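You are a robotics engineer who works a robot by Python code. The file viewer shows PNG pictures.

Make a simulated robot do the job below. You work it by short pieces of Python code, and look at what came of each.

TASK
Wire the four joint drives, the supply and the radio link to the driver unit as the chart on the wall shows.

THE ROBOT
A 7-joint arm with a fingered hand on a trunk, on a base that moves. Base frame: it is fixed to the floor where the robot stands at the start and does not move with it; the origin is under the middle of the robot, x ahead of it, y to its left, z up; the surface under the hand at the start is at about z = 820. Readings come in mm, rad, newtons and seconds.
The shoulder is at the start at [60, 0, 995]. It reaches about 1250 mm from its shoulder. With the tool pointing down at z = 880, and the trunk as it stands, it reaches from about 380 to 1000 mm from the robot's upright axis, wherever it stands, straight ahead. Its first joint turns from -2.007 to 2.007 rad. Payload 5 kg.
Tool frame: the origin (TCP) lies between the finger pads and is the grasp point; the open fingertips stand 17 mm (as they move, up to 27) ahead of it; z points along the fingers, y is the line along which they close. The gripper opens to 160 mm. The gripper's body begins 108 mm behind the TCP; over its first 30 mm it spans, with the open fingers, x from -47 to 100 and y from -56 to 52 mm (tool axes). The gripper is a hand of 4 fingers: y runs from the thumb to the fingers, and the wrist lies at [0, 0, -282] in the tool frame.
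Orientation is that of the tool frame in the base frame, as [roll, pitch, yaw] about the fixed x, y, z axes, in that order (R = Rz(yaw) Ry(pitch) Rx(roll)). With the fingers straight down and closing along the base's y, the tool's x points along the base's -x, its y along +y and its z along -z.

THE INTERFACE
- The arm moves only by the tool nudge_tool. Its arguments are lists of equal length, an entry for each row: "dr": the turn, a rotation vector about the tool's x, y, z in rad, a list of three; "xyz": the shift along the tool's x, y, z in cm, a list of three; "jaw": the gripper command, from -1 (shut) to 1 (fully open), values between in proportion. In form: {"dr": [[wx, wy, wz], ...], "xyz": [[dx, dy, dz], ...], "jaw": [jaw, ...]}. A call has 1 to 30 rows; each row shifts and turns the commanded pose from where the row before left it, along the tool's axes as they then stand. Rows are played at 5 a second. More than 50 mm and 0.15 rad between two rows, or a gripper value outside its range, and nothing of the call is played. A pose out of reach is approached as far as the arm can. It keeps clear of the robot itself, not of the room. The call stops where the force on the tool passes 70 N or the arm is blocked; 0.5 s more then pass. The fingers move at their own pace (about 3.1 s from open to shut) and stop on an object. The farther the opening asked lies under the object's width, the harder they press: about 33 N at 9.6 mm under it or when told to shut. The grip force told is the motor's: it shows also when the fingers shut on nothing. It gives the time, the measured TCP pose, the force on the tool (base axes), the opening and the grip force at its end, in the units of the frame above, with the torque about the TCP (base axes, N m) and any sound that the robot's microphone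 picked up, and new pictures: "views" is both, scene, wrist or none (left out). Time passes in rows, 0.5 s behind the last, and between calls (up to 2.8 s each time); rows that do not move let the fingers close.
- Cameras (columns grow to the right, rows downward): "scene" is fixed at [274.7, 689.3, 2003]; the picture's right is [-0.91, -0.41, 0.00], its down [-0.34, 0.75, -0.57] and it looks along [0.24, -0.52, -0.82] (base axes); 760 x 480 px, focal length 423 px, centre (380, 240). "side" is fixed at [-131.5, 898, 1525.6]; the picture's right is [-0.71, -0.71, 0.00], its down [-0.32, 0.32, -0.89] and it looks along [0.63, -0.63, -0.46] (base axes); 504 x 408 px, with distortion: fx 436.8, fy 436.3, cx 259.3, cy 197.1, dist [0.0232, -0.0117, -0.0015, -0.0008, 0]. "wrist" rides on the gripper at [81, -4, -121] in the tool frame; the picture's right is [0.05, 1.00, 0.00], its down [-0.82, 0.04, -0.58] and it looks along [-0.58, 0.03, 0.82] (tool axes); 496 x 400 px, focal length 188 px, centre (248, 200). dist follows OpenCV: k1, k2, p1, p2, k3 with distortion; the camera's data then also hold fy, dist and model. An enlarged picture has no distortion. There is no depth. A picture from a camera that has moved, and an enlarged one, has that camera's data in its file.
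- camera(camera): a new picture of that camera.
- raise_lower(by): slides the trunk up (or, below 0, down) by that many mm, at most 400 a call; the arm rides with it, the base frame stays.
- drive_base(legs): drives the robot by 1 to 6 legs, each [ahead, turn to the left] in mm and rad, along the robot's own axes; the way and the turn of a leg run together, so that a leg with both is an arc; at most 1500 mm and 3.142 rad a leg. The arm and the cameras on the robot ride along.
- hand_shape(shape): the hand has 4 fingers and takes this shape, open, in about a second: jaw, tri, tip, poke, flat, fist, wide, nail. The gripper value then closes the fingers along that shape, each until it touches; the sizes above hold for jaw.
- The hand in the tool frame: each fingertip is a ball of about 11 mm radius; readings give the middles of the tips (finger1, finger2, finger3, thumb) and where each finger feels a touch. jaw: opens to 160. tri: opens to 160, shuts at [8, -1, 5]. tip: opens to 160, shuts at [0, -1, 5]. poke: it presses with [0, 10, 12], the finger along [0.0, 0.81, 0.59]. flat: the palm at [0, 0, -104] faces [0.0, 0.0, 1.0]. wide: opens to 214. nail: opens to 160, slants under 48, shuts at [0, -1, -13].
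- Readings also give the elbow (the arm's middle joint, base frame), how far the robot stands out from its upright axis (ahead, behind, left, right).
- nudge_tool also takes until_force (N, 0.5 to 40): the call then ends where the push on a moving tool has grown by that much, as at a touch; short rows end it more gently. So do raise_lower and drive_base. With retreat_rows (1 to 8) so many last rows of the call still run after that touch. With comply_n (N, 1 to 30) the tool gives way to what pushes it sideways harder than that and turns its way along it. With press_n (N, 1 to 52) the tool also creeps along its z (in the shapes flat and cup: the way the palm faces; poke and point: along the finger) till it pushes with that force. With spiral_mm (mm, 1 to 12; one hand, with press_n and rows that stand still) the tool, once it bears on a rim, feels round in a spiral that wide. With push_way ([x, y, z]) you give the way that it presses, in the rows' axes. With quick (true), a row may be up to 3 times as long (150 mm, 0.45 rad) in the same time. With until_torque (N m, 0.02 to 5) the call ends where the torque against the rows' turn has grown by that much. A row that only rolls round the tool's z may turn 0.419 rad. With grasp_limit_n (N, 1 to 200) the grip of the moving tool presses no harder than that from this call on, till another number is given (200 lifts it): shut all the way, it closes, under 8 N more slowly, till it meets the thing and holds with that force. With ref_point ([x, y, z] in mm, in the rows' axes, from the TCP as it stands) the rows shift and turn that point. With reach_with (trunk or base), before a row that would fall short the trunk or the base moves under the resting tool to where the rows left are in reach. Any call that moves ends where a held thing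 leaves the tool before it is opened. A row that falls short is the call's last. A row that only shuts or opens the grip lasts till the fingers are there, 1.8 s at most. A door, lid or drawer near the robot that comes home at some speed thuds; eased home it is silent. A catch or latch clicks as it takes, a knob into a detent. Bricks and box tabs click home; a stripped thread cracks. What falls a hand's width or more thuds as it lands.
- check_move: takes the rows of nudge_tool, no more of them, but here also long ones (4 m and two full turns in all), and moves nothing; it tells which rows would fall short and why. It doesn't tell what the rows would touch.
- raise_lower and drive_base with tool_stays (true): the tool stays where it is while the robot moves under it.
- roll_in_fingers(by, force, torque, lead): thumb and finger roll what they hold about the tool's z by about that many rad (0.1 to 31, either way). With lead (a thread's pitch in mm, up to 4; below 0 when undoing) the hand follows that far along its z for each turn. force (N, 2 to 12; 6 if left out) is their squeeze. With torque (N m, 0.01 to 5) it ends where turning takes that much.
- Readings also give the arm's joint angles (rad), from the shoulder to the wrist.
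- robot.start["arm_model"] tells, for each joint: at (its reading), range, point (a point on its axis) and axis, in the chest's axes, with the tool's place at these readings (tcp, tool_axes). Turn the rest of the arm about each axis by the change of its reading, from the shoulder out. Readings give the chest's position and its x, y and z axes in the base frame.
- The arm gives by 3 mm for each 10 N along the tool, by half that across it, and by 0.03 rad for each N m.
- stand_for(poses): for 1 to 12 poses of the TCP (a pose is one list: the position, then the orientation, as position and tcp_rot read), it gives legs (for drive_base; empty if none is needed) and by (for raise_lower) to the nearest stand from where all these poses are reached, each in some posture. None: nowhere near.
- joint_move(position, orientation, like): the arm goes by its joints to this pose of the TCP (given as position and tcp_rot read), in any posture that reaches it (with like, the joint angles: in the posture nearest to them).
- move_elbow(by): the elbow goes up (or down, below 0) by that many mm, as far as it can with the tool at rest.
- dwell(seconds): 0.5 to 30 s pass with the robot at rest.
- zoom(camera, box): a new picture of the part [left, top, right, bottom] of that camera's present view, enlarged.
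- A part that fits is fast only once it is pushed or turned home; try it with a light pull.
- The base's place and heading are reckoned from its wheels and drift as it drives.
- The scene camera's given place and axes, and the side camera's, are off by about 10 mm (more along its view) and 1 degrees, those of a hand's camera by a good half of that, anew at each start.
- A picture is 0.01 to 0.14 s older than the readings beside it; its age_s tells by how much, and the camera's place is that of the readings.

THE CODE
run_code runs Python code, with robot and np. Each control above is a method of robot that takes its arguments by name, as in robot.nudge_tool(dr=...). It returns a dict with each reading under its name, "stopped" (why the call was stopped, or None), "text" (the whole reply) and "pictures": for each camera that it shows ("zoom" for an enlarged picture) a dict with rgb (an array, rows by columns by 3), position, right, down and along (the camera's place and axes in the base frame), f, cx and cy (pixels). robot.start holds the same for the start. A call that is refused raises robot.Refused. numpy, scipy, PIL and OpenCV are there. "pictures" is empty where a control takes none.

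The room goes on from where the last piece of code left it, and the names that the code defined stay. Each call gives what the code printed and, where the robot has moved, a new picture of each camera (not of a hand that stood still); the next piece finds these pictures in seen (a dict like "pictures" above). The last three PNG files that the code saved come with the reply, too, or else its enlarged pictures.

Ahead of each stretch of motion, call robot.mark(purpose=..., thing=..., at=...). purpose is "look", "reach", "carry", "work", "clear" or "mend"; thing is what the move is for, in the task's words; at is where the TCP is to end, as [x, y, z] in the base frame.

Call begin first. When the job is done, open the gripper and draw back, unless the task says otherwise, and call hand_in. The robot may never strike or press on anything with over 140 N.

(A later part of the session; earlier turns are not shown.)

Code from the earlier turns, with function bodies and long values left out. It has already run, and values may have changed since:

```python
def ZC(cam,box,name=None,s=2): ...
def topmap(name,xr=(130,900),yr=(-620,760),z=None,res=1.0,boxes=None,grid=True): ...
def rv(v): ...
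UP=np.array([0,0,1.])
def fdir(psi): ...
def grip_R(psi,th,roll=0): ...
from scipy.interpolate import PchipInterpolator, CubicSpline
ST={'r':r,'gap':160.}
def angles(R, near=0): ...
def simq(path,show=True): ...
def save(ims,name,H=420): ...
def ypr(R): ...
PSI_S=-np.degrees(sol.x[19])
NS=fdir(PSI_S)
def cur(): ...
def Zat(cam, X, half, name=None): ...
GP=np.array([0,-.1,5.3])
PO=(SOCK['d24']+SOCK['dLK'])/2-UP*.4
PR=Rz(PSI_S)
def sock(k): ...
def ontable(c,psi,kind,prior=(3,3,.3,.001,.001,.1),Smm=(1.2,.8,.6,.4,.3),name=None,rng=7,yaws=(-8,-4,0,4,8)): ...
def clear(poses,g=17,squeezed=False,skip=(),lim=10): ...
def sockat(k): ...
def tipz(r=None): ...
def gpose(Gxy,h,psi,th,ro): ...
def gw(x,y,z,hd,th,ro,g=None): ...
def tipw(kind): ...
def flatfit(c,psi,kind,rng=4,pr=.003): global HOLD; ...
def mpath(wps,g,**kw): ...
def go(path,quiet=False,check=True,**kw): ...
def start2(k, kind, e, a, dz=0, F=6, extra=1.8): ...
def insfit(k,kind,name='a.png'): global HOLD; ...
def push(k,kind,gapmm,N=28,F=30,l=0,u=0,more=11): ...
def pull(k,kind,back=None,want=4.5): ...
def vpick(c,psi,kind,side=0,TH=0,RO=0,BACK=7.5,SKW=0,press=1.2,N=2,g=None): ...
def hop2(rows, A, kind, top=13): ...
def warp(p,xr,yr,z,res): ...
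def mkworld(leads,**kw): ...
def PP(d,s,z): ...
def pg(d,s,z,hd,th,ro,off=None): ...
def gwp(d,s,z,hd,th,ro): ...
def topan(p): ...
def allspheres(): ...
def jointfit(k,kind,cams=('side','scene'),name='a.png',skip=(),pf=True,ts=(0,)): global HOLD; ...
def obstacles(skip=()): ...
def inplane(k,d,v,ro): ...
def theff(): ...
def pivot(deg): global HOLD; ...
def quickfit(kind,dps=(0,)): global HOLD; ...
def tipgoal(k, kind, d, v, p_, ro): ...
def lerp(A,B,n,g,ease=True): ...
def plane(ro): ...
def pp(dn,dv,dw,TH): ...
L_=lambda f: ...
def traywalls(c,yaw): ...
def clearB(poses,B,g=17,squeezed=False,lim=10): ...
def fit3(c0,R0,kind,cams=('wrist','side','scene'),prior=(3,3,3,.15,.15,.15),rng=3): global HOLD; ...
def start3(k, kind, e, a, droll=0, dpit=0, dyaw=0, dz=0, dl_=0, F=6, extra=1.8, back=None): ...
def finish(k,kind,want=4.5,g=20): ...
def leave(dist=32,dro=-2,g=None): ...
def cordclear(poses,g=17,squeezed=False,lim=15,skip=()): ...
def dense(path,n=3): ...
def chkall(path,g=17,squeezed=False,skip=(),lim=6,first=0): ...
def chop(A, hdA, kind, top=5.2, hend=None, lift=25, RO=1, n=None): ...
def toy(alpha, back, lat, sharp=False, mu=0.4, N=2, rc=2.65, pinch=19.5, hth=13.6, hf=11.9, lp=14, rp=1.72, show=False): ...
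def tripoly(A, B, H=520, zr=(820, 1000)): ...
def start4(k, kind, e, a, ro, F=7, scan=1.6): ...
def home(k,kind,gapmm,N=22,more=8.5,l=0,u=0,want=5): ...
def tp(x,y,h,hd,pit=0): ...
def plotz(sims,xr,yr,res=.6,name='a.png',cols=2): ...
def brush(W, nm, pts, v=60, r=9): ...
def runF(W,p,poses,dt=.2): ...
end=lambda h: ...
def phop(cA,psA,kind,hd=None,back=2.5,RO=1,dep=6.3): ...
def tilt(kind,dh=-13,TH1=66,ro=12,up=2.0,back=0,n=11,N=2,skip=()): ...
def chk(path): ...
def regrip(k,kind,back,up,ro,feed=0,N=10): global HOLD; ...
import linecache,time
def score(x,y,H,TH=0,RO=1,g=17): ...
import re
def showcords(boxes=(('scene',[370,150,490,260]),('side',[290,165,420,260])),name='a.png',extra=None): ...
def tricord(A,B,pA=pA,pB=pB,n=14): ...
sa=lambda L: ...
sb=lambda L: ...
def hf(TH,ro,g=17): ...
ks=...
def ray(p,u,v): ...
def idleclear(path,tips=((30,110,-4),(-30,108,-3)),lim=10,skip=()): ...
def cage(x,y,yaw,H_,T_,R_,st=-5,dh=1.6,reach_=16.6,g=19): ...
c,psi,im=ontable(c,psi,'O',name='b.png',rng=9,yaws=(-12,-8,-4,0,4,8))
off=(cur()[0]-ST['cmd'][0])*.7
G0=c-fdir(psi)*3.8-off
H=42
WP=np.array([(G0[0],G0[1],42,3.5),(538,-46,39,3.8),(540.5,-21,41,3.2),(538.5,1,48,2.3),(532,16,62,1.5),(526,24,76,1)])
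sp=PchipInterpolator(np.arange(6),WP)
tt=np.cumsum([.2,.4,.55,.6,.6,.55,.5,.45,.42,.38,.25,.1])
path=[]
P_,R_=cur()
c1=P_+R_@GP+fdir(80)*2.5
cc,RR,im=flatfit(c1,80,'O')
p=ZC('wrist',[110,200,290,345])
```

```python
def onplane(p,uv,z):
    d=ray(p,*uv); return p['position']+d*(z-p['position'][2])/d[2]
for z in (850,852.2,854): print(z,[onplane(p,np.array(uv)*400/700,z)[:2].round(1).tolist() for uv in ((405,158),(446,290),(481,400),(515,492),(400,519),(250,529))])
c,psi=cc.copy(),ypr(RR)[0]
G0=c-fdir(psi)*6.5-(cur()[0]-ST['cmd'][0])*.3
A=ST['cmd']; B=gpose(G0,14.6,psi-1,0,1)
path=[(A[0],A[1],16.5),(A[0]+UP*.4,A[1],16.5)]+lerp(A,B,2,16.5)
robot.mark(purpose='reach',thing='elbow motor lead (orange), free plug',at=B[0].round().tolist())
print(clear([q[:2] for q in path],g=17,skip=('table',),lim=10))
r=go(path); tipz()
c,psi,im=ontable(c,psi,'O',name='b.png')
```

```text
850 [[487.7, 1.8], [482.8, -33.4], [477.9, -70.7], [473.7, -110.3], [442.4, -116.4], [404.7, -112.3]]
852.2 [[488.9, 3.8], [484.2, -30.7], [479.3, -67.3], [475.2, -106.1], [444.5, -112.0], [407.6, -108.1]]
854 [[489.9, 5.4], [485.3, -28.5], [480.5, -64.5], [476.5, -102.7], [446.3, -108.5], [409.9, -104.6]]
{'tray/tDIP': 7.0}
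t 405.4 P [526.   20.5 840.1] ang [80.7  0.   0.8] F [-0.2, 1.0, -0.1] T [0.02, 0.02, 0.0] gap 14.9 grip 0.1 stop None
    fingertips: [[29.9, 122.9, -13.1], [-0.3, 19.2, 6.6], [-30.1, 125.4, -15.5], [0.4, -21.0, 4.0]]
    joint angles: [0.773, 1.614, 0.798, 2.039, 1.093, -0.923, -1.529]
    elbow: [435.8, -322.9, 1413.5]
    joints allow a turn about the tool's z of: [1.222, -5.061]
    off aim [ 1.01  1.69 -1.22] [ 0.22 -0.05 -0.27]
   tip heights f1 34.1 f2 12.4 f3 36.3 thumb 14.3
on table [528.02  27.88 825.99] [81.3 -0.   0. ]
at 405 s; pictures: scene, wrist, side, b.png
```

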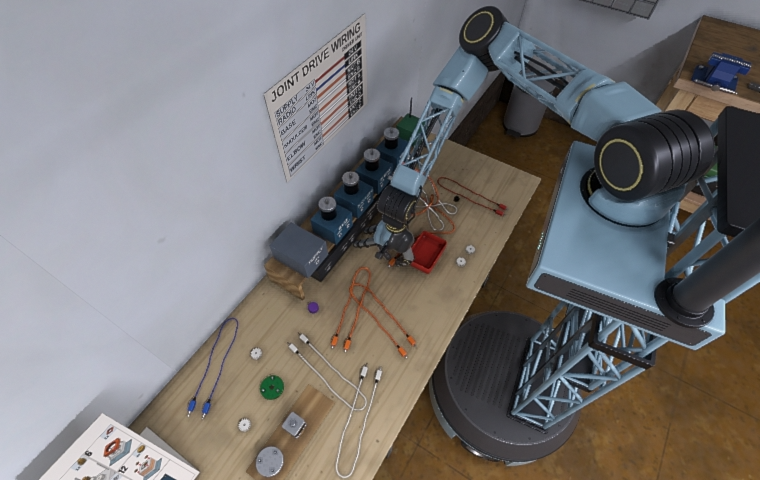

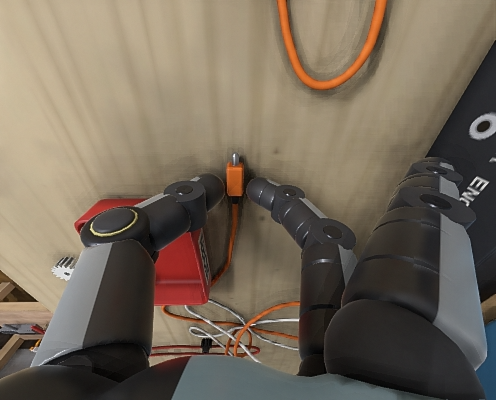

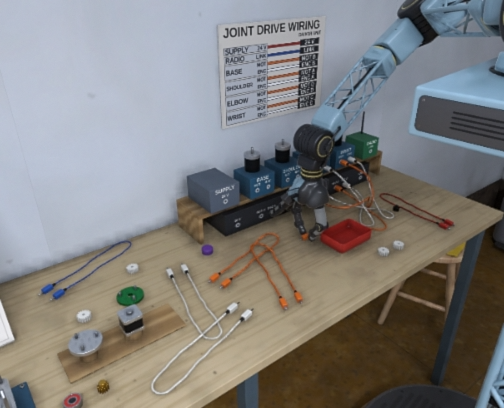

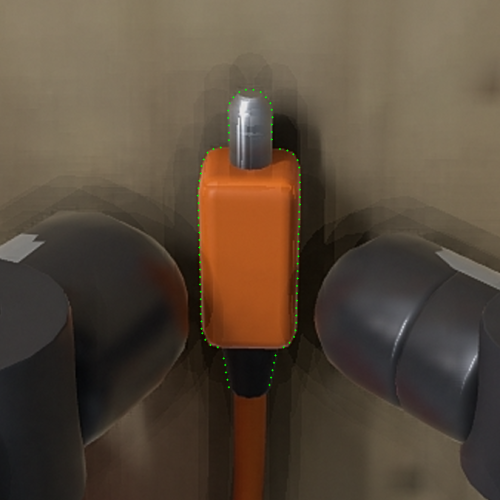

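```python
G1=G0+fdir(psi)*.6; hfin=11.7
path=[(*gpose(G1,h,psi-.5,0,1),g_) for h,g_ in ((12.6,16.5),(hfin,16.5),(hfin,6),(hfin,6),(hfin,6))]
r=go(path,grasp_limit_n=2.2); ST['G']=(G1,psi-.5,0,1,hfin); tipz()
cc,RR,im=flatfit(c,psi,'O')
p=ZC('wrist',[110,180,290,325]); save([im,p['rgb']],'a.png',700)
```

```text
t 407.1 P [525.3  21.9 839.4] ang [80.7  0.   0.6] F [-1.9, -0.3, 3.5] T [0.02, 0.13, 0.02] gap 12.0 grip 1.5 stop None
    mean force: [-1.87, -0.56, 4.68]
    fingertips: [[29.8, 117.4, -8.0], [1.0, 14.6, 5.6], [-29.4, 115.5, -6.7], [0.1, -19.3, 4.5]]
    touch: [-, [0.3, 6.4, 6.0], -, [0.4, -18.1, 15.6]]
    joint angles: [0.771, 1.616, 0.796, 2.035, 1.096, -0.923, -1.531]
    elbow: [436.8, -323.3, 1414.2]
    joints allow a turn about the tool's z of: [1.222, -5.061]
    off aim [0.73 2.23 1.22] [ 0.14  0.22 -0.12]
   tip heights f1 27.8 f2 12.8 f3 26.4 thumb 13.5
plug [527.5  28.3 826.4] [80.9 -0.   0. ] tool c [ 4.67 -0.78 12.  ] h by touch [0.5, 11.1]
   over top: finger -0.4 thumb 1.3 | from front: 17.7 17.6
at 407 s; pictures: scene, wrist, side, a.png
```

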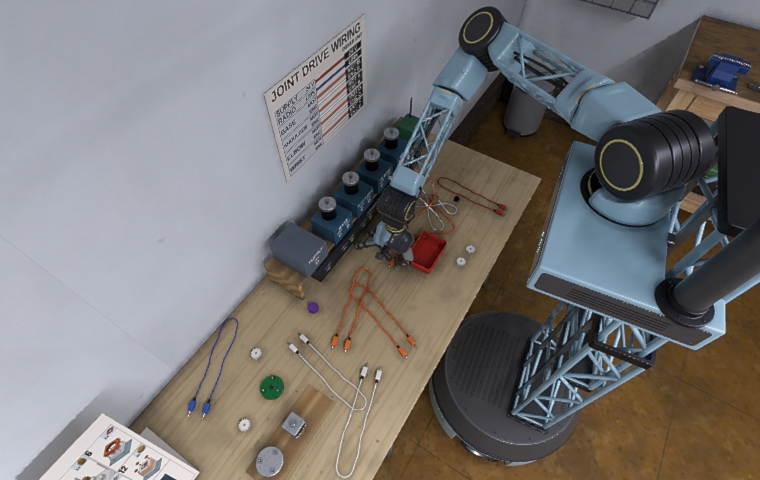

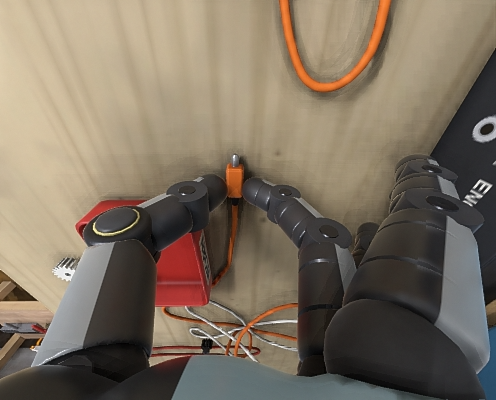

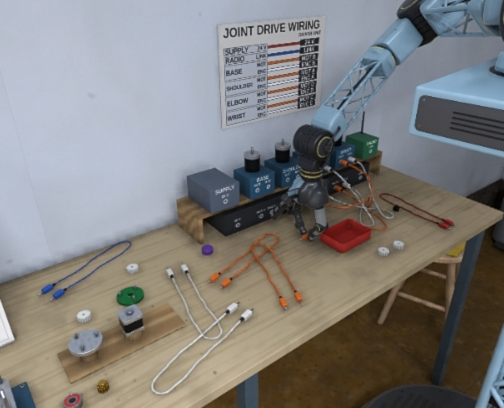

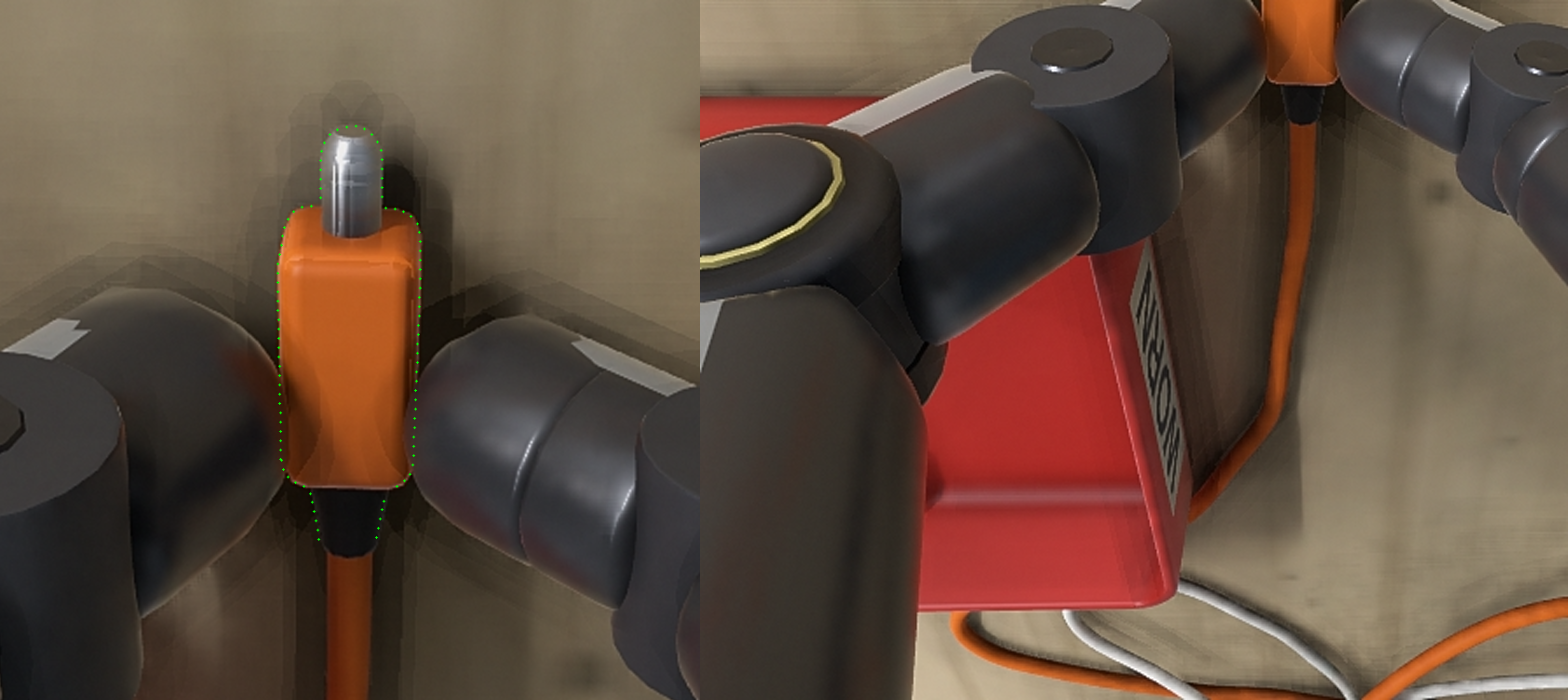

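```python
rim=np.array([onplane(p,np.array(uv)*400/700,852.2)[:2] for uv in ((391,260),(421,380),(451,500),(468,575))]); print(rim.round(1),onplane(p,np.array((80,99))*400/700,852.2).round(1))
kx=np.polyfit(rim[:,1],rim[:,0],1); Hr=90-np.degrees(np.arctan(kx[0])); print(Hr)
TRAY=(440,-48,46,64,32)
A=np.array([np.polyval(kx,-9),-9])-[1.0,1.7]+fdir(Hr-90)[:2]*.4; D=A-G1[:2]; fb=fdir(Hr)[:2]; bk=-D@fb; lf=D+fb*bk; print(A,bk,lf)
rows=[(14.3,0,0),(14.6,0,0),(19,.03,0),(27,.13,0),(36,.3,.01),(45,.5,.08),(51,.7,.33),(52,.87,.66),(52,.97,.91),(50.5,1,1),(46.5,1,1),(43,1,1),(39.8,1,1),(37.2,1,1),(37.2,1,1)]
path=[(*gpose(G1[:2]-fb*bk*a+lf*b,h,80.8+(Hr-80.8)*b,0,1),5) for h,a,b in rows]
print(clearB([q[:2] for q in path],traywalls((440,-48),-7),g=10,lim=8),clear([q[:2] for q in path],g=11,skip=('table','tray'),lim=8))
robot.mark(purpose='carry',thing='elbow motor lead (orange), free plug: firm up the grip on the tray rim',at=path[-1][0].round().tolist())
r=go(path); tipz(); ST['G']=(np.array([*A,826.]),Hr,0,1,37.2)
if not r['stopped']:
    P_,R_=cur(); c1=P_+R_@GP+fdir(Hr)*4.7; c1[2]=858.5
    cc,RR,im=flatfit(c1,Hr,'O',pr=.05); save([im,Zat('side',c1,45)['rgb'],Zat('scene',c1,45)['rgb']],'a.png',450)
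```

```text
[[ 489.2   -0.5]
 [ 485.9  -31.1]
 [ 481.7  -70.1]
 [ 478.1 -100.3]] [454.8  36.3 852.2]
83.69813208215763
[487.7137 -10.7439] 36.11376448782912 [-34.9583   3.8606]
{'trayL/tDIP': -0.6, 'trayL/tmid': 4.6, 'trayL/ttip': 4.6, 'trayF/tDIP': -0.5, 'trayF/tmid': 4.7, 'trayF/ttip': 4.6, 'trayL/tnail': 6.3, 'trayF/tnail': 6.0, 'trayF/ftip': 4.5} {}
15 rows: every row is in reach
t 410.2 P [488.6  -8.6 863.5] ang [83.4 -0.1  0.7] F [-0.5, 0.0, 0.8] T [0.0, 0.0, 0.02] gap 11.9 grip 2.2 stop None
    fingertips: [[29.4, 115.2, -7.6], [1.0, 14.6, 5.6], [-30.7, 114.8, -6.3], [0.4, -18.1, 5.0]]
    touch: [-, [-0.3, 7.0, 5.7], -, [0.8, -6.8, 4.6]]
    joint angles: [0.853, 1.562, 0.766, 2.15, 1.045, -0.918, -1.548]
    elbow: [409.2, -356.2, 1444.0]
    joints allow a turn about the tool's z of: [1.571, -4.887]
    off aim [ 0.27  0.9  -0.58] [ 0.13  0.17 -0.36]
   tip heights f1 51.2 f2 36.5 f3 49.8 thumb 36.7
plug [488.1  -4.  857.8] [86.7 -0.9  0.9] tool c [ 5.85 -0.59  4.37] h by touch [0.3, -0.7]
   over top: finger -7.7 thumb -6.6 | from front: 19.8 17.9
at 410 s; pictures: scene, wrist, side, a.png
```

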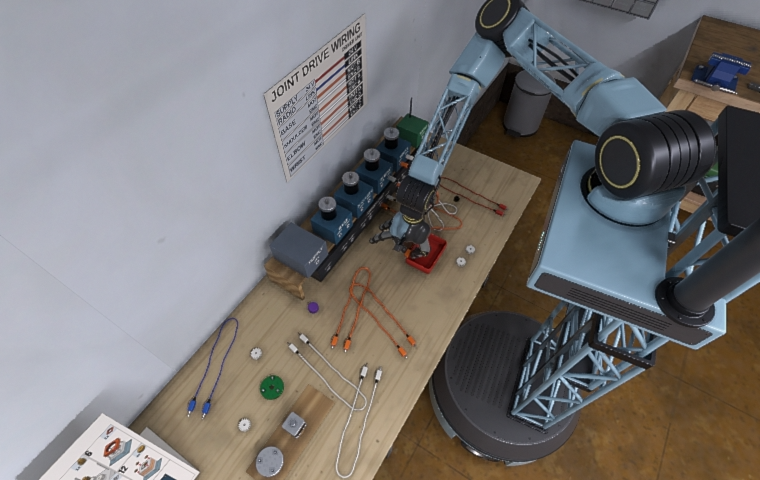

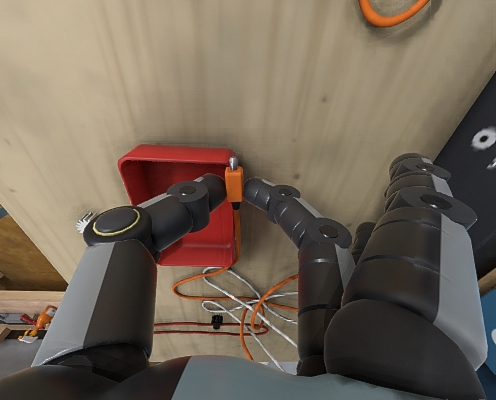

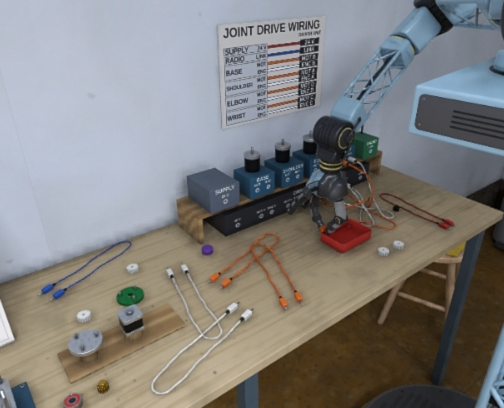

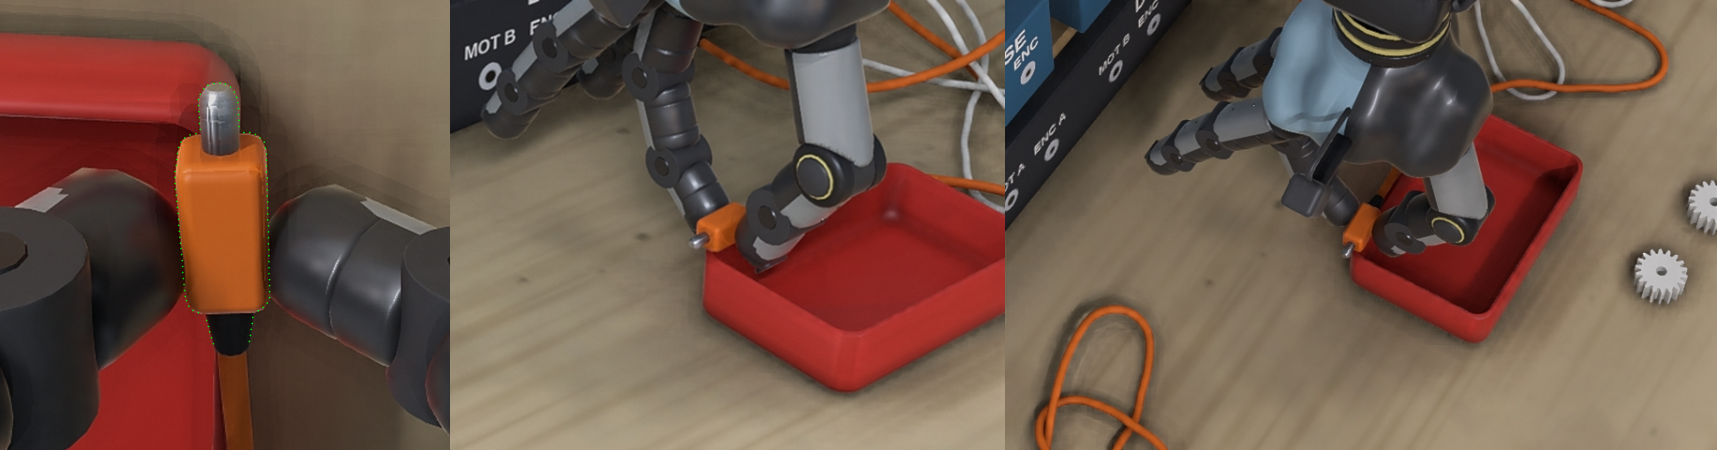

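```python
A,hd0,TH0,RO0,_=ST['G']; h0=(ST['cmd'][0]+ST['cmd'][1]@GP)[2]-820.2
for dh,ro in ((0,8),(-6,8),(-12,8),(-6,5)):
    ps=[gpose(A,h0+.8,hd0+dh*f_,66*f_,1+(ro-1)*f_**.8) for f_ in np.linspace(0,1,9)]
    print(dh,ro,clearB(ps,traywalls((441,-48),-6.5),g=11,lim=8),clear(ps,g=11,skip=('tray',),lim=12),cordclear(ps))
print(chk([(*q,3) for q in ps]))
```

```text
0 8 {'trayL/ttip': 7.1, 'trayF/ftip': 4.7, 'trayF/ttip': 5.3, 'trayL/tnail': 3.5} {} {'O2lo/plate': 12.5}
-6 8 {'trayL/ttip': 5.3, 'trayF/ftip': 4.7, 'trayF/ttip': 5.3, 'trayL/tnail': 2.1, 'trayN/tMCP': 7.8} {} {}
-12 8 {'trayL/ttip': 3.5, 'trayF/ftip': 4.7, 'trayF/ttip': 5.1, 'trayL/tnail': 0.9, 'trayN/tMCP': 4.1} {} {}
-6 5 {'trayL/ttip': 5.6, 'trayF/ftip': 4.7, 'trayF/ttip': 5.6, 'trayL/tnail': 2.4} {} {}
every row is in reach
at 410 s; pictures: scene, wrist, side
```

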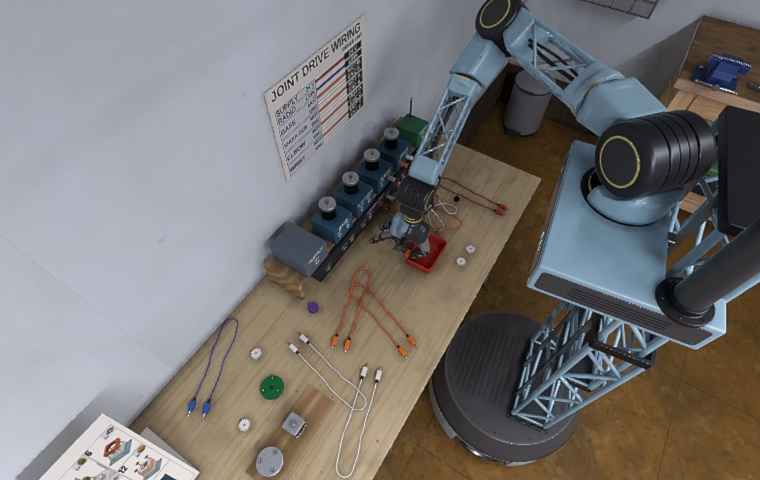

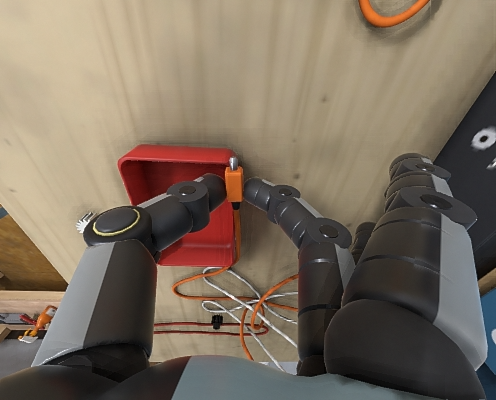

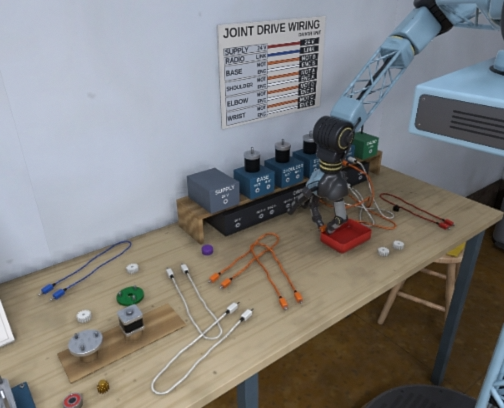

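```python
cc,RR=tilt('O',dh=0,TH1=66,ro=5,up=.6,back=1.5,N=2,skip=('tray',))
```

```text
{} {'O2lo/plate': 10.9}
12 rows: every row is in reach
t 413.7 P [488.4 -15.5 861.8] ang [83.5 65.8  4.6] F [0.5, -1.0, -0.2] T [-0.03, -0.01, 0.02] gap 10.4 grip 2.4 stop None
    fingertips: [[30.0, 116.3, -8.8], [-0.8, 13.9, 5.4], [-30.3, 114.9, -6.8], [0.4, -18.1, 5.0]]
    touch: [-, [-0.1, 6.8, 5.1], -, [0.2, -5.3, 5.4]]
    joint angles: [0.941, 1.588, 0.314, 1.758, 0.747, 0.785, -1.555]
    elbow: [363.6, -393.8, 1414.2]
    joints allow a turn about the tool's z of: [4.887, -2.269]
    off aim [1.39 1.08 0.76] [-0.1   0.39 -0.35]
   tip heights f1 81.0 f2 38.9 f3 25.2 thumb 37.6
quick: score 0.70 th_eff 50.4   over top: finger -7.2 thumb -7.1 | from front: 18.9 17.9
plug [489.4  -6.  860.7] [ 89.4 -14.1  -5.4] th_eff 51.2 skew 4.7   over top: finger -7.4 thumb -6.5 | from front: 19.1 18.2
at 414 s; pictures: scene, wrist, side, a.png
```

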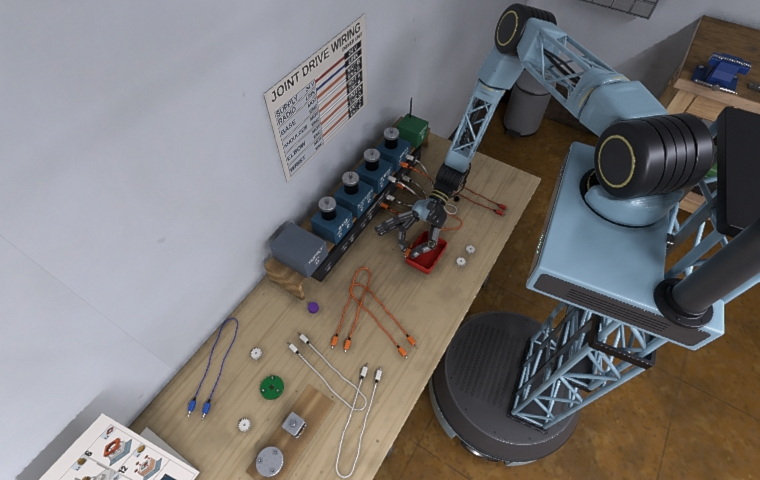

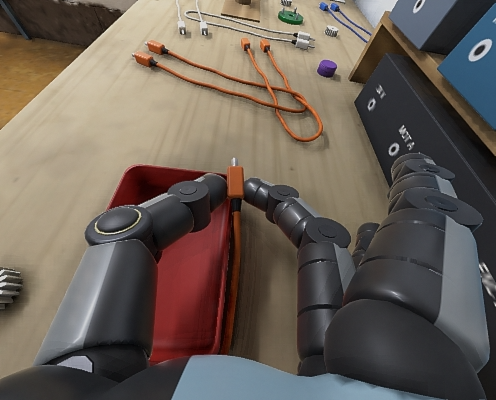

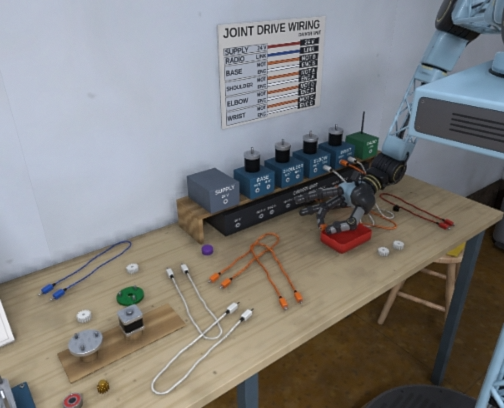

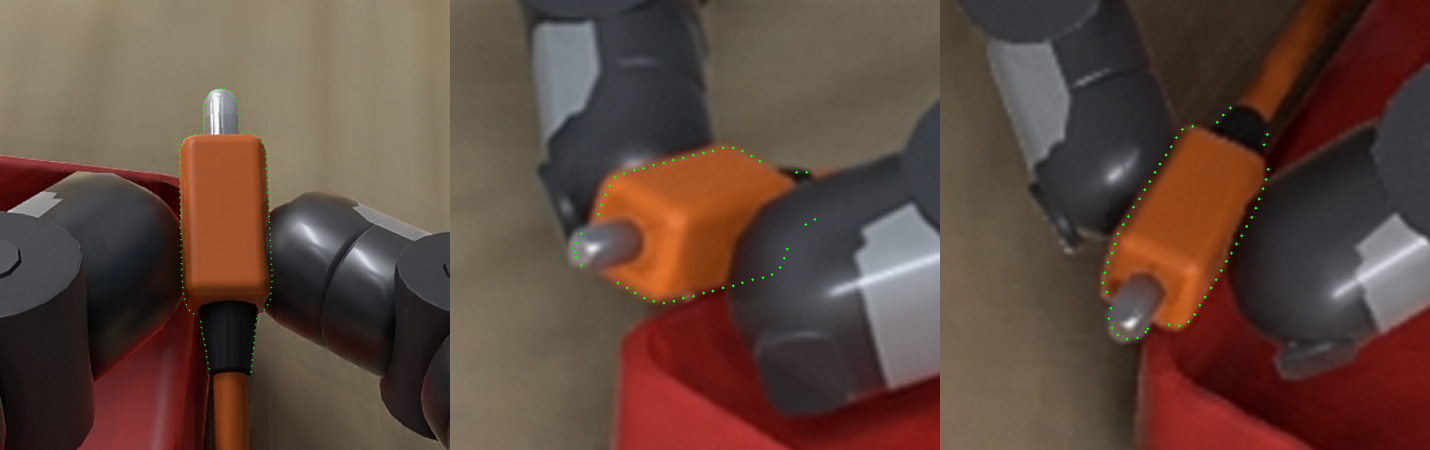

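```python
T=sock('EM')-NS*19
for t in (48,52,56):
    for ro in (27,31,35,39):
        R=grip_R(PSI_S,t,ro); pose=(T-R@GP,R)
        a=clear([pose],g=10,squeezed=True,skip=('EM',),lim=12); b=clear([(pose[0]-NS*3,R)],g=19,skip=('EM',),lim=12); print(t,ro,a,{k:v for k,v in b.items() if v<6},cordclear([pose],g=10,lim=6))
ST['pan']=(PO,PR); ST['RO']=ro=33
Pg,Rg=tipgoal('EM','O',8,0,53-theff(),ro); ag=angles(Rg)
path=mpath([gw(489,-12,886,82,64,7),gw(505,-45,935,62,57,14),gw(535,-100,960,30,53,23),gw(582,-148,952,2,53,31),(Pg,*ag,0)],0,psi0=83,vmax=36)
chkall(path,g=10,squeezed=True,skip=('tray',),lim=10); print(clearB(dense(path)[:20],traywalls((441,-48),-6.5),g=11,lim=8),chk(path)); q=simq(path)
```

```text
48 27 {'EE/fDIP': 9.1, 'EE/ftip': 7.0, 'EE/fmid': 10.2, 'EEboot/fDIP': 10.3, 'EEboot/ftip': 11.7, 'module/f1': 9.7, 'module/tnail': 3.9, 'module/ftip': 8.0, 'module/ttip': 7.1} {'EE/ftip': 4.6} {}
48 31 {'EE/fDIP': 11.1, 'EE/ftip': 8.5, 'module/tnail': 3.9, 'module/ftip': 8.0, 'module/ttip': 7.1} {} {}
48 35 {'EE/ftip': 10.0, 'module/tnail': 3.9, 'module/ftip': 8.0, 'module/ttip': 7.1} {} {}
48 39 {'EE/ftip': 11.2, 'module/tnail': 3.9, 'module/ftip': 8.0, 'module/ttip': 7.1} {} {}
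52 27 {'EE/fDIP': 8.3, 'EE/ftip': 6.7, 'EE/fmid': 9.6, 'EEboot/fDIP': 9.0, 'EEboot/ftip': 11.4, 'module/f1': 10.7, 'module/tnail': 3.7, 'module/ftip': 7.9, 'module/ttip': 7.1} {'EE/ftip': 4.3} {}
52 31 {'EE/fDIP': 10.3, 'EE/ftip': 8.1, 'EE/fmid': 11.8, 'EEboot/fDIP': 11.5, 'module/tnail': 3.7, 'module/ftip': 7.9, 'module/ttip': 7.1} {'EE/ftip': 5.8} {}
52 35 {'EE/ftip': 9.7, 'module/tnail': 3.7, 'module/ftip': 7.9, 'module/ttip': 7.1} {} {}
52 39 {'EE/ftip': 11.0, 'module/tnail': 3.7, 'module/ftip': 7.9, 'module/ttip': 7.1} {} {}
56 27 {'EE/fDIP': 7.6, 'EE/ftip': 6.2, 'EE/fmid': 8.9, 'EEboot/fDIP': 7.8, 'EEboot/ftip': 11.0, 'EEboot/fmid': 11.9, 'module/f1': 11.7, 'module/tnail': 3.6, 'module/ftip': 7.9, 'module/ttip': 7.2} {'EE/ftip': 4.0} {}
56 31 {'EE/fDIP': 9.4, 'EE/ftip': 7.8, 'EE/fmid': 11.1, 'EEboot/fDIP': 10.2, 'module/tnail': 3.6, 'module/ftip': 7.9, 'module/ttip': 7.2} {'EE/ftip': 5.7} {}
56 35 {'EE/fDIP': 11.3, 'EE/ftip': 9.3, 'module/tnail': 3.6, 'module/ftip': 7.9, 'module/ttip': 7.2} {} {}
56 39 {'EE/ftip': 10.9, 'module/tnail': 3.6, 'module/ftip': 7.9, 'module/ttip': 7.2} {} {}
16 rows {} {'W1up/ftip': 10.1, 'W1up/fDIP': 9.0}
{'trayF/ttip': 7.1} would fall short: row 14, 15 (row 14: joint 5, 7 at its end (1 is at the shoulder); short by 19.0 mm and 0.122 rad; another postur
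[[ 0.97  1.56  0.34  1.8   0.75  0.74 -1.58  0.  ]
 [ 1.18  1.52  0.47  2.01  0.86  0.47 -1.74  0.  ]
 [ 1.53  1.66  0.68  2.15  0.93  0.09 -1.9   0.  ]
 [ 1.86  1.91  0.81  2.26  0.65 -0.3  -1.79  0.  ]
 [ 1.94  2.01  0.79  2.34  0.15 -0.53 -1.34  0.  ]
 [ 1.88  2.05  0.75  2.36 -0.23 -0.8  -0.96  0.  ]
 [ 1.68  2.06  0.76  2.33 -0.37 -1.16 -0.71  0.  ]
 [ 1.48  2.08  0.84  2.23 -0.34 -1.43 -0.56  0.  ]]
[ 1.42  2.07  0.85  2.2  -0.31 -1.48 -0.51  0.  ] max step 0.27
at 414 s; pictures: scene, wrist, side
```

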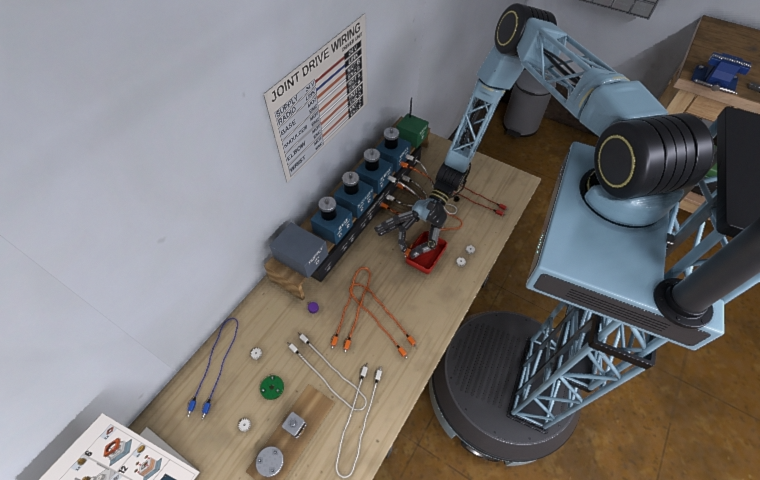

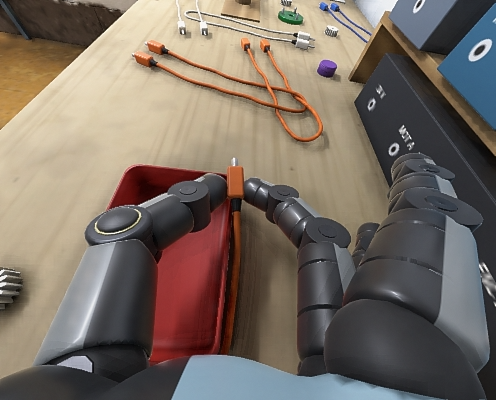

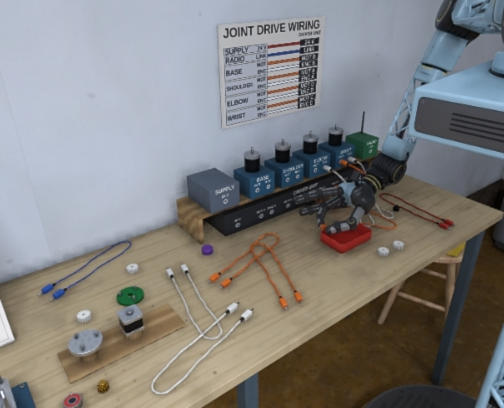

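```python
ST['RO']=ro=29
Pg,Rg=tipgoal('EM','O',8,0,50-theff(),ro); ag=angles(Rg); cand={}
for t1,t2,t3,r1,r2 in ((55,42,38,10,16),(50,36,34,8,14),(45,30,30,8,14),(50,40,40,14,23)):
    path=mpath([gw(489,-12,884,82,62,6),gw(507,-45,935,64,t1-6,r1),gw(537,-100,962,32,t2-3,r2),gw(578,-146,955,3,t3+8,25),(Pg,*ag,0)],0,psi0=83,vmax=36)
    cand[(t1,t2)]=path; print((t1,t2,t3),chk(path)); chkall(path,g=10,squeezed=True,skip=('tray',),lim=10)
```

```text
(55, 42, 38) every row is in reach
16 rows {} {'W1up/ftip': 10.0, 'W1up/fDIP': 9.0}
(50, 36, 34) every row is in reach
16 rows {} {'W1up/ftip': 10.0, 'W1up/fDIP': 9.0}
(45, 30, 30) every row is in reach
17 rows {} {'W1up/ftip': 10.0, 'W1up/fDIP': 9.0}
(50, 40, 40) every row is in reach
16 rows {} {'W1up/ftip': 10.0, 'W1up/fDIP': 9.0}
at 414 s; pictures: scene, wrist, side
```

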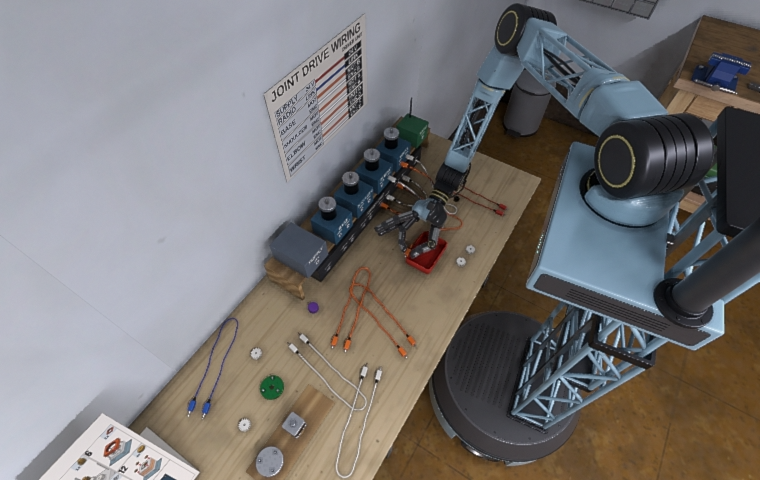

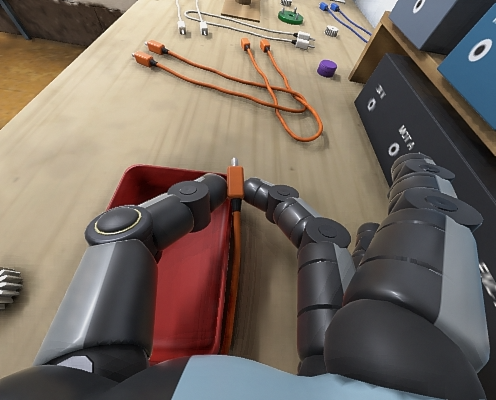

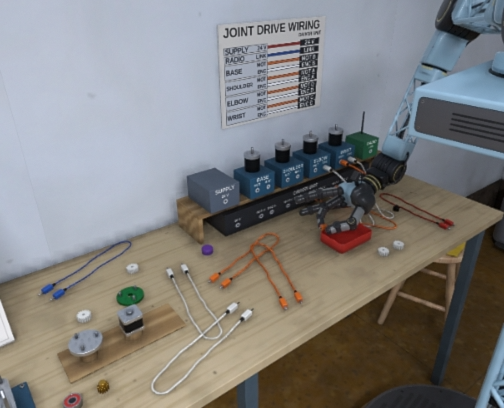

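```python
path=cand[(55,42)]; A=ST['cmd']
robot.mark(purpose='carry',thing='elbow motor lead (orange) to ELBOW MOT',at=path[-1][0].round().tolist())
r=go([(A[0]+UP*.5,A[1],0)]+path,grasp_limit_n=9)
e,a=jointfit('EM','O')
```

```text
17 rows: every row is in reach
t 419.5 P [ 610.9 -160.   942.5] ang [-7.9 49.7 29. ] F [0.3, 0.1, -0.4] T [-0.01, 0.01, 0.03] gap 9.8 grip 8.5 stop None
    fingertips: [[30.4, 94.6, 4.9], [0.0, 11.7, 4.7], [-30.2, 95.4, 5.0], [-0.2, -16.3, 3.2]]
    touch: [-, [-0.3, 6.1, 4.8], -, [-0.4, -6.9, 3.7]]
    joint angles: [1.244, 1.881, 0.812, 2.21, -0.12, -1.518, -0.234]
    elbow: [240.1, -433.4, 1287.3]
    joints allow a turn about the tool's z of: [0.0, -5.236]
    off aim [-0.61 -0.07 -0.27] [ 0.03  0.11 -0.23]
panel shift [-0.39 -2.03  0.62] turn [0.03 0.04 0.01] R 7.13 SM:48/0.02 SE:48/0.04 dMB:48/0.03 dEB:48/0.04
pts [107, 11, 19] th_eff 48.5 skew 3.5   over top: finger -8.6 thumb -8.1 | from front: 18.3 17.9
EM pin tip: in -8.92 left 2.77 up 1.67 | yaw 3.6 pitch(up) -0.4
at 419 s; pictures: scene, wrist, side, a.png
```

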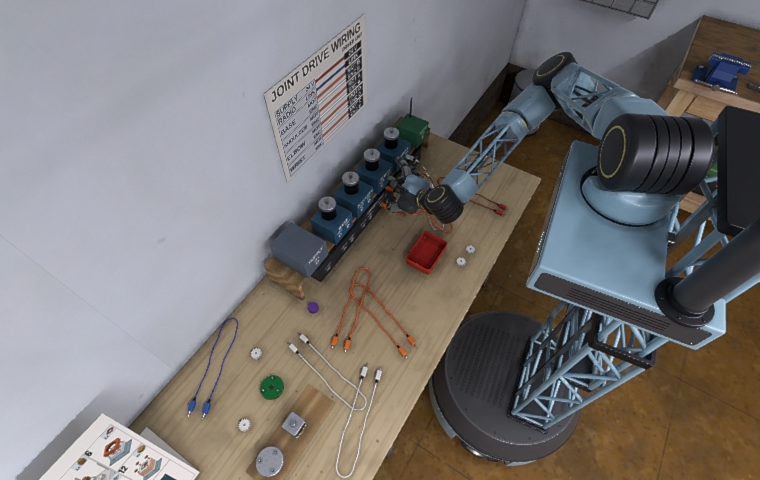

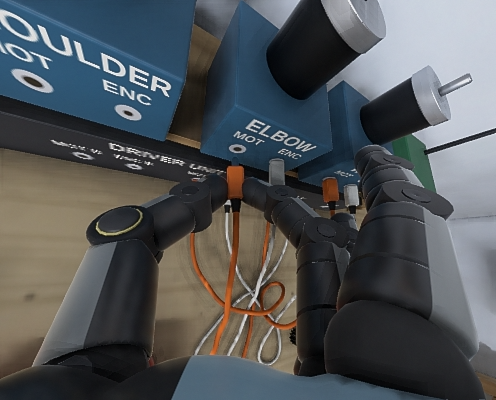

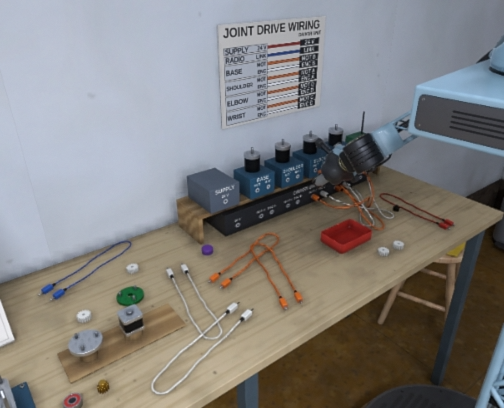

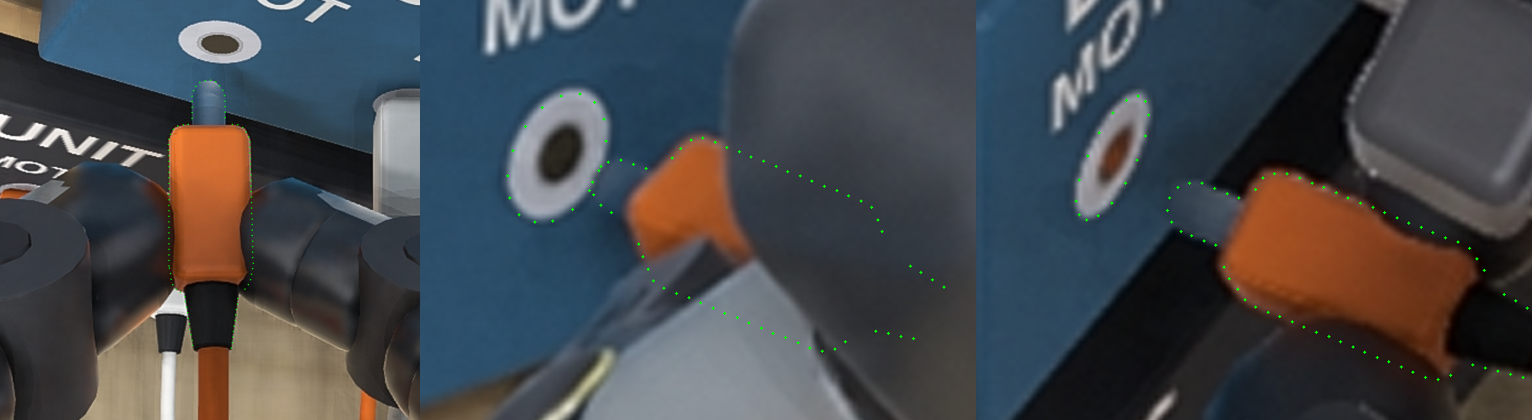

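```python
P_,R_=cur(); tip=tipw('O'); Q=rv(PR@np.radians([1,0,-2.]))
t_=chk([(tip+Q@(P_-tip)+PR@[d,-2.8,-1.7],Q@R_,0) for d in (5,10,20,32)]); print(t_)
if 'every row' in t_:
    robot.mark(purpose='work',thing='plug into ELBOW MOT: start the pin',at=sockat('EM'))
    r=start3('EM','O',e,a,droll=-1,dyaw=-2); g_=insfit('EM','O')
```

```text
every row is in reach
t 421.6 P [ 625.2 -164.6  940.4] ang [-9.6 49.7 27.8] F [-0.9, 0.6, 0.3] T [-0.01, 0.01, 0.0] gap 9.5 grip 8.8 stop stopped in row 7: the force on the tool changed by as much as was asked; the commanded pose now lies on the row's line, as far along as the tool got
    fingertips: [[30.4, 94.6, 4.9], [0.0, 11.7, 4.7], [-30.2, 95.4, 5.0], [-0.2, -16.3, 3.2]]
    touch: [-, [0.1, 7.3, 5.3], -, [-0.2, -5.9, 4.4]]
    joint angles: [1.215, 1.871, 0.834, 2.185, -0.079, -1.52, -0.197]
    elbow: [253.5, -427.3, 1292.8]
    joints allow a turn about the tool's z of: [0.0, -5.411]
    stopped in row 7: the force on the tool changed by as much as was asked; the commanded pose now lies on the row's line, as far along as the tool got
    F panel [-1.   0.5  0.3]
panel shift [ 0.58 -1.41  0.94] turn [ 0.02 -0.05 -0.  ] R 7.13 SM:37/0.02 SE:48/0.02 dMB:48/0.03 dEB:48/0.02
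EM body to face 5.52 mm | yaw 1.4 pitch(up) -0.3 tool c [4.21 0.16 8.09]
   over top: finger -7.5 thumb -8.0 | from front: 18.1 17.9
at 422 s; pictures: scene, wrist, side, a.png
```

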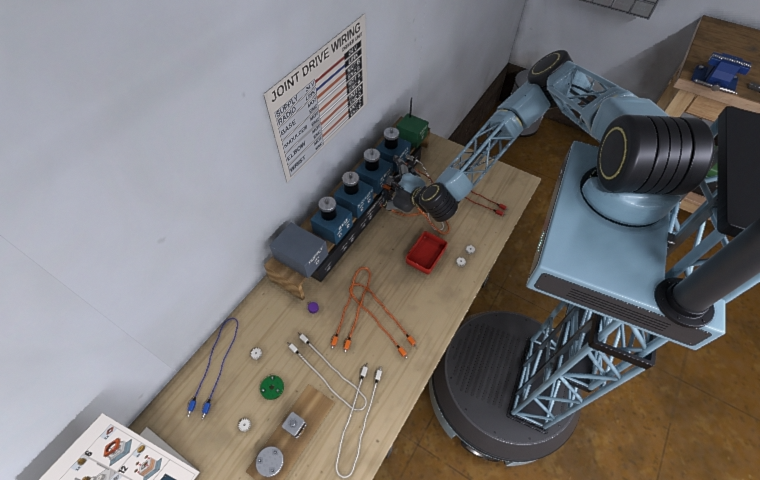

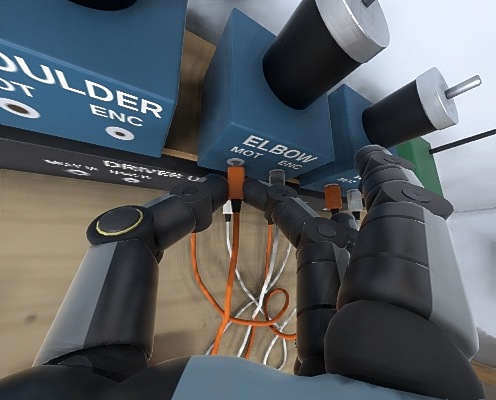

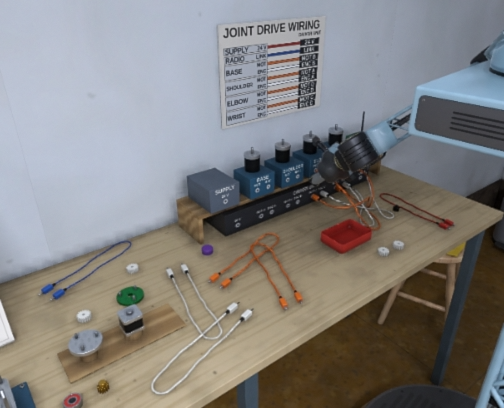

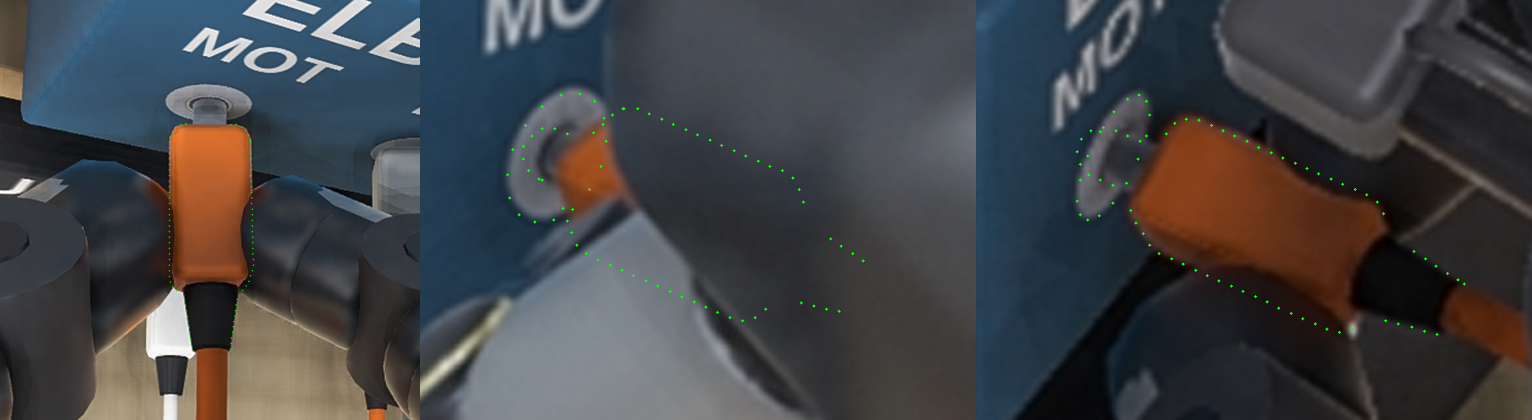

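```python
ok=home('EM','O',5.5,N=24); print(ok)
```

```text
t 423.4 P [ 631.9 -163.5  939.6] ang [-9.9 49.5 27.9] F [-19.0, 1.5, -1.9] T [0.03, 0.04, -0.09] gap 8.7 grip 24.0 stop None
    fingertips: [[30.4, 94.6, 4.9], [0.0, 11.7, 4.7], [-30.2, 95.4, 5.0], [0.2, -13.6, 2.9]]
    touch: [-, [-0.3, 7.4, 4.8], -, [0.0, -6.4, 2.7]]
    joint angles: [1.203, 1.869, 0.846, 2.169, -0.061, -1.515, -0.199]
    elbow: [258.9, -424.1, 1292.5]
    joints allow a turn about the tool's z of: [0.0, -5.411]
    heard: snap
    F panel [-19.   -1.1  -1.9]
panel shift [-0.09 -0.75  0.65] turn [ 0.06 -0.   -0.04] R 7.13 SM:35/0.02 SE:48/0.02 dMB:48/0.03 dEB:48/0.03
EM body to face 0.21 mm | yaw 1.3 pitch(up) -0.3 tool c [3.4  0.88 7.  ]
   over top: finger -7.6 thumb -8.1 | from front: 16.7 16.5
t 424.6 back 13.7 pull [ 8.7  1.1 -0.1] []
panel shift [ 0.53 -0.58  1.62] turn [0.07 0.01 0.03] R 7.13 SM:35/0.02 SE:48/0.03 dMB:48/0.03 dEB:48/0.02
EM body to face 2.06 mm | yaw 2.8 pitch(up) 0.2 tool c [4.56 0.28 8.17]
NOT confirmed 8.721671970500841 2.063623468177028
False
at 425 s; pictures: scene, wrist, side, a.png, b.png
```

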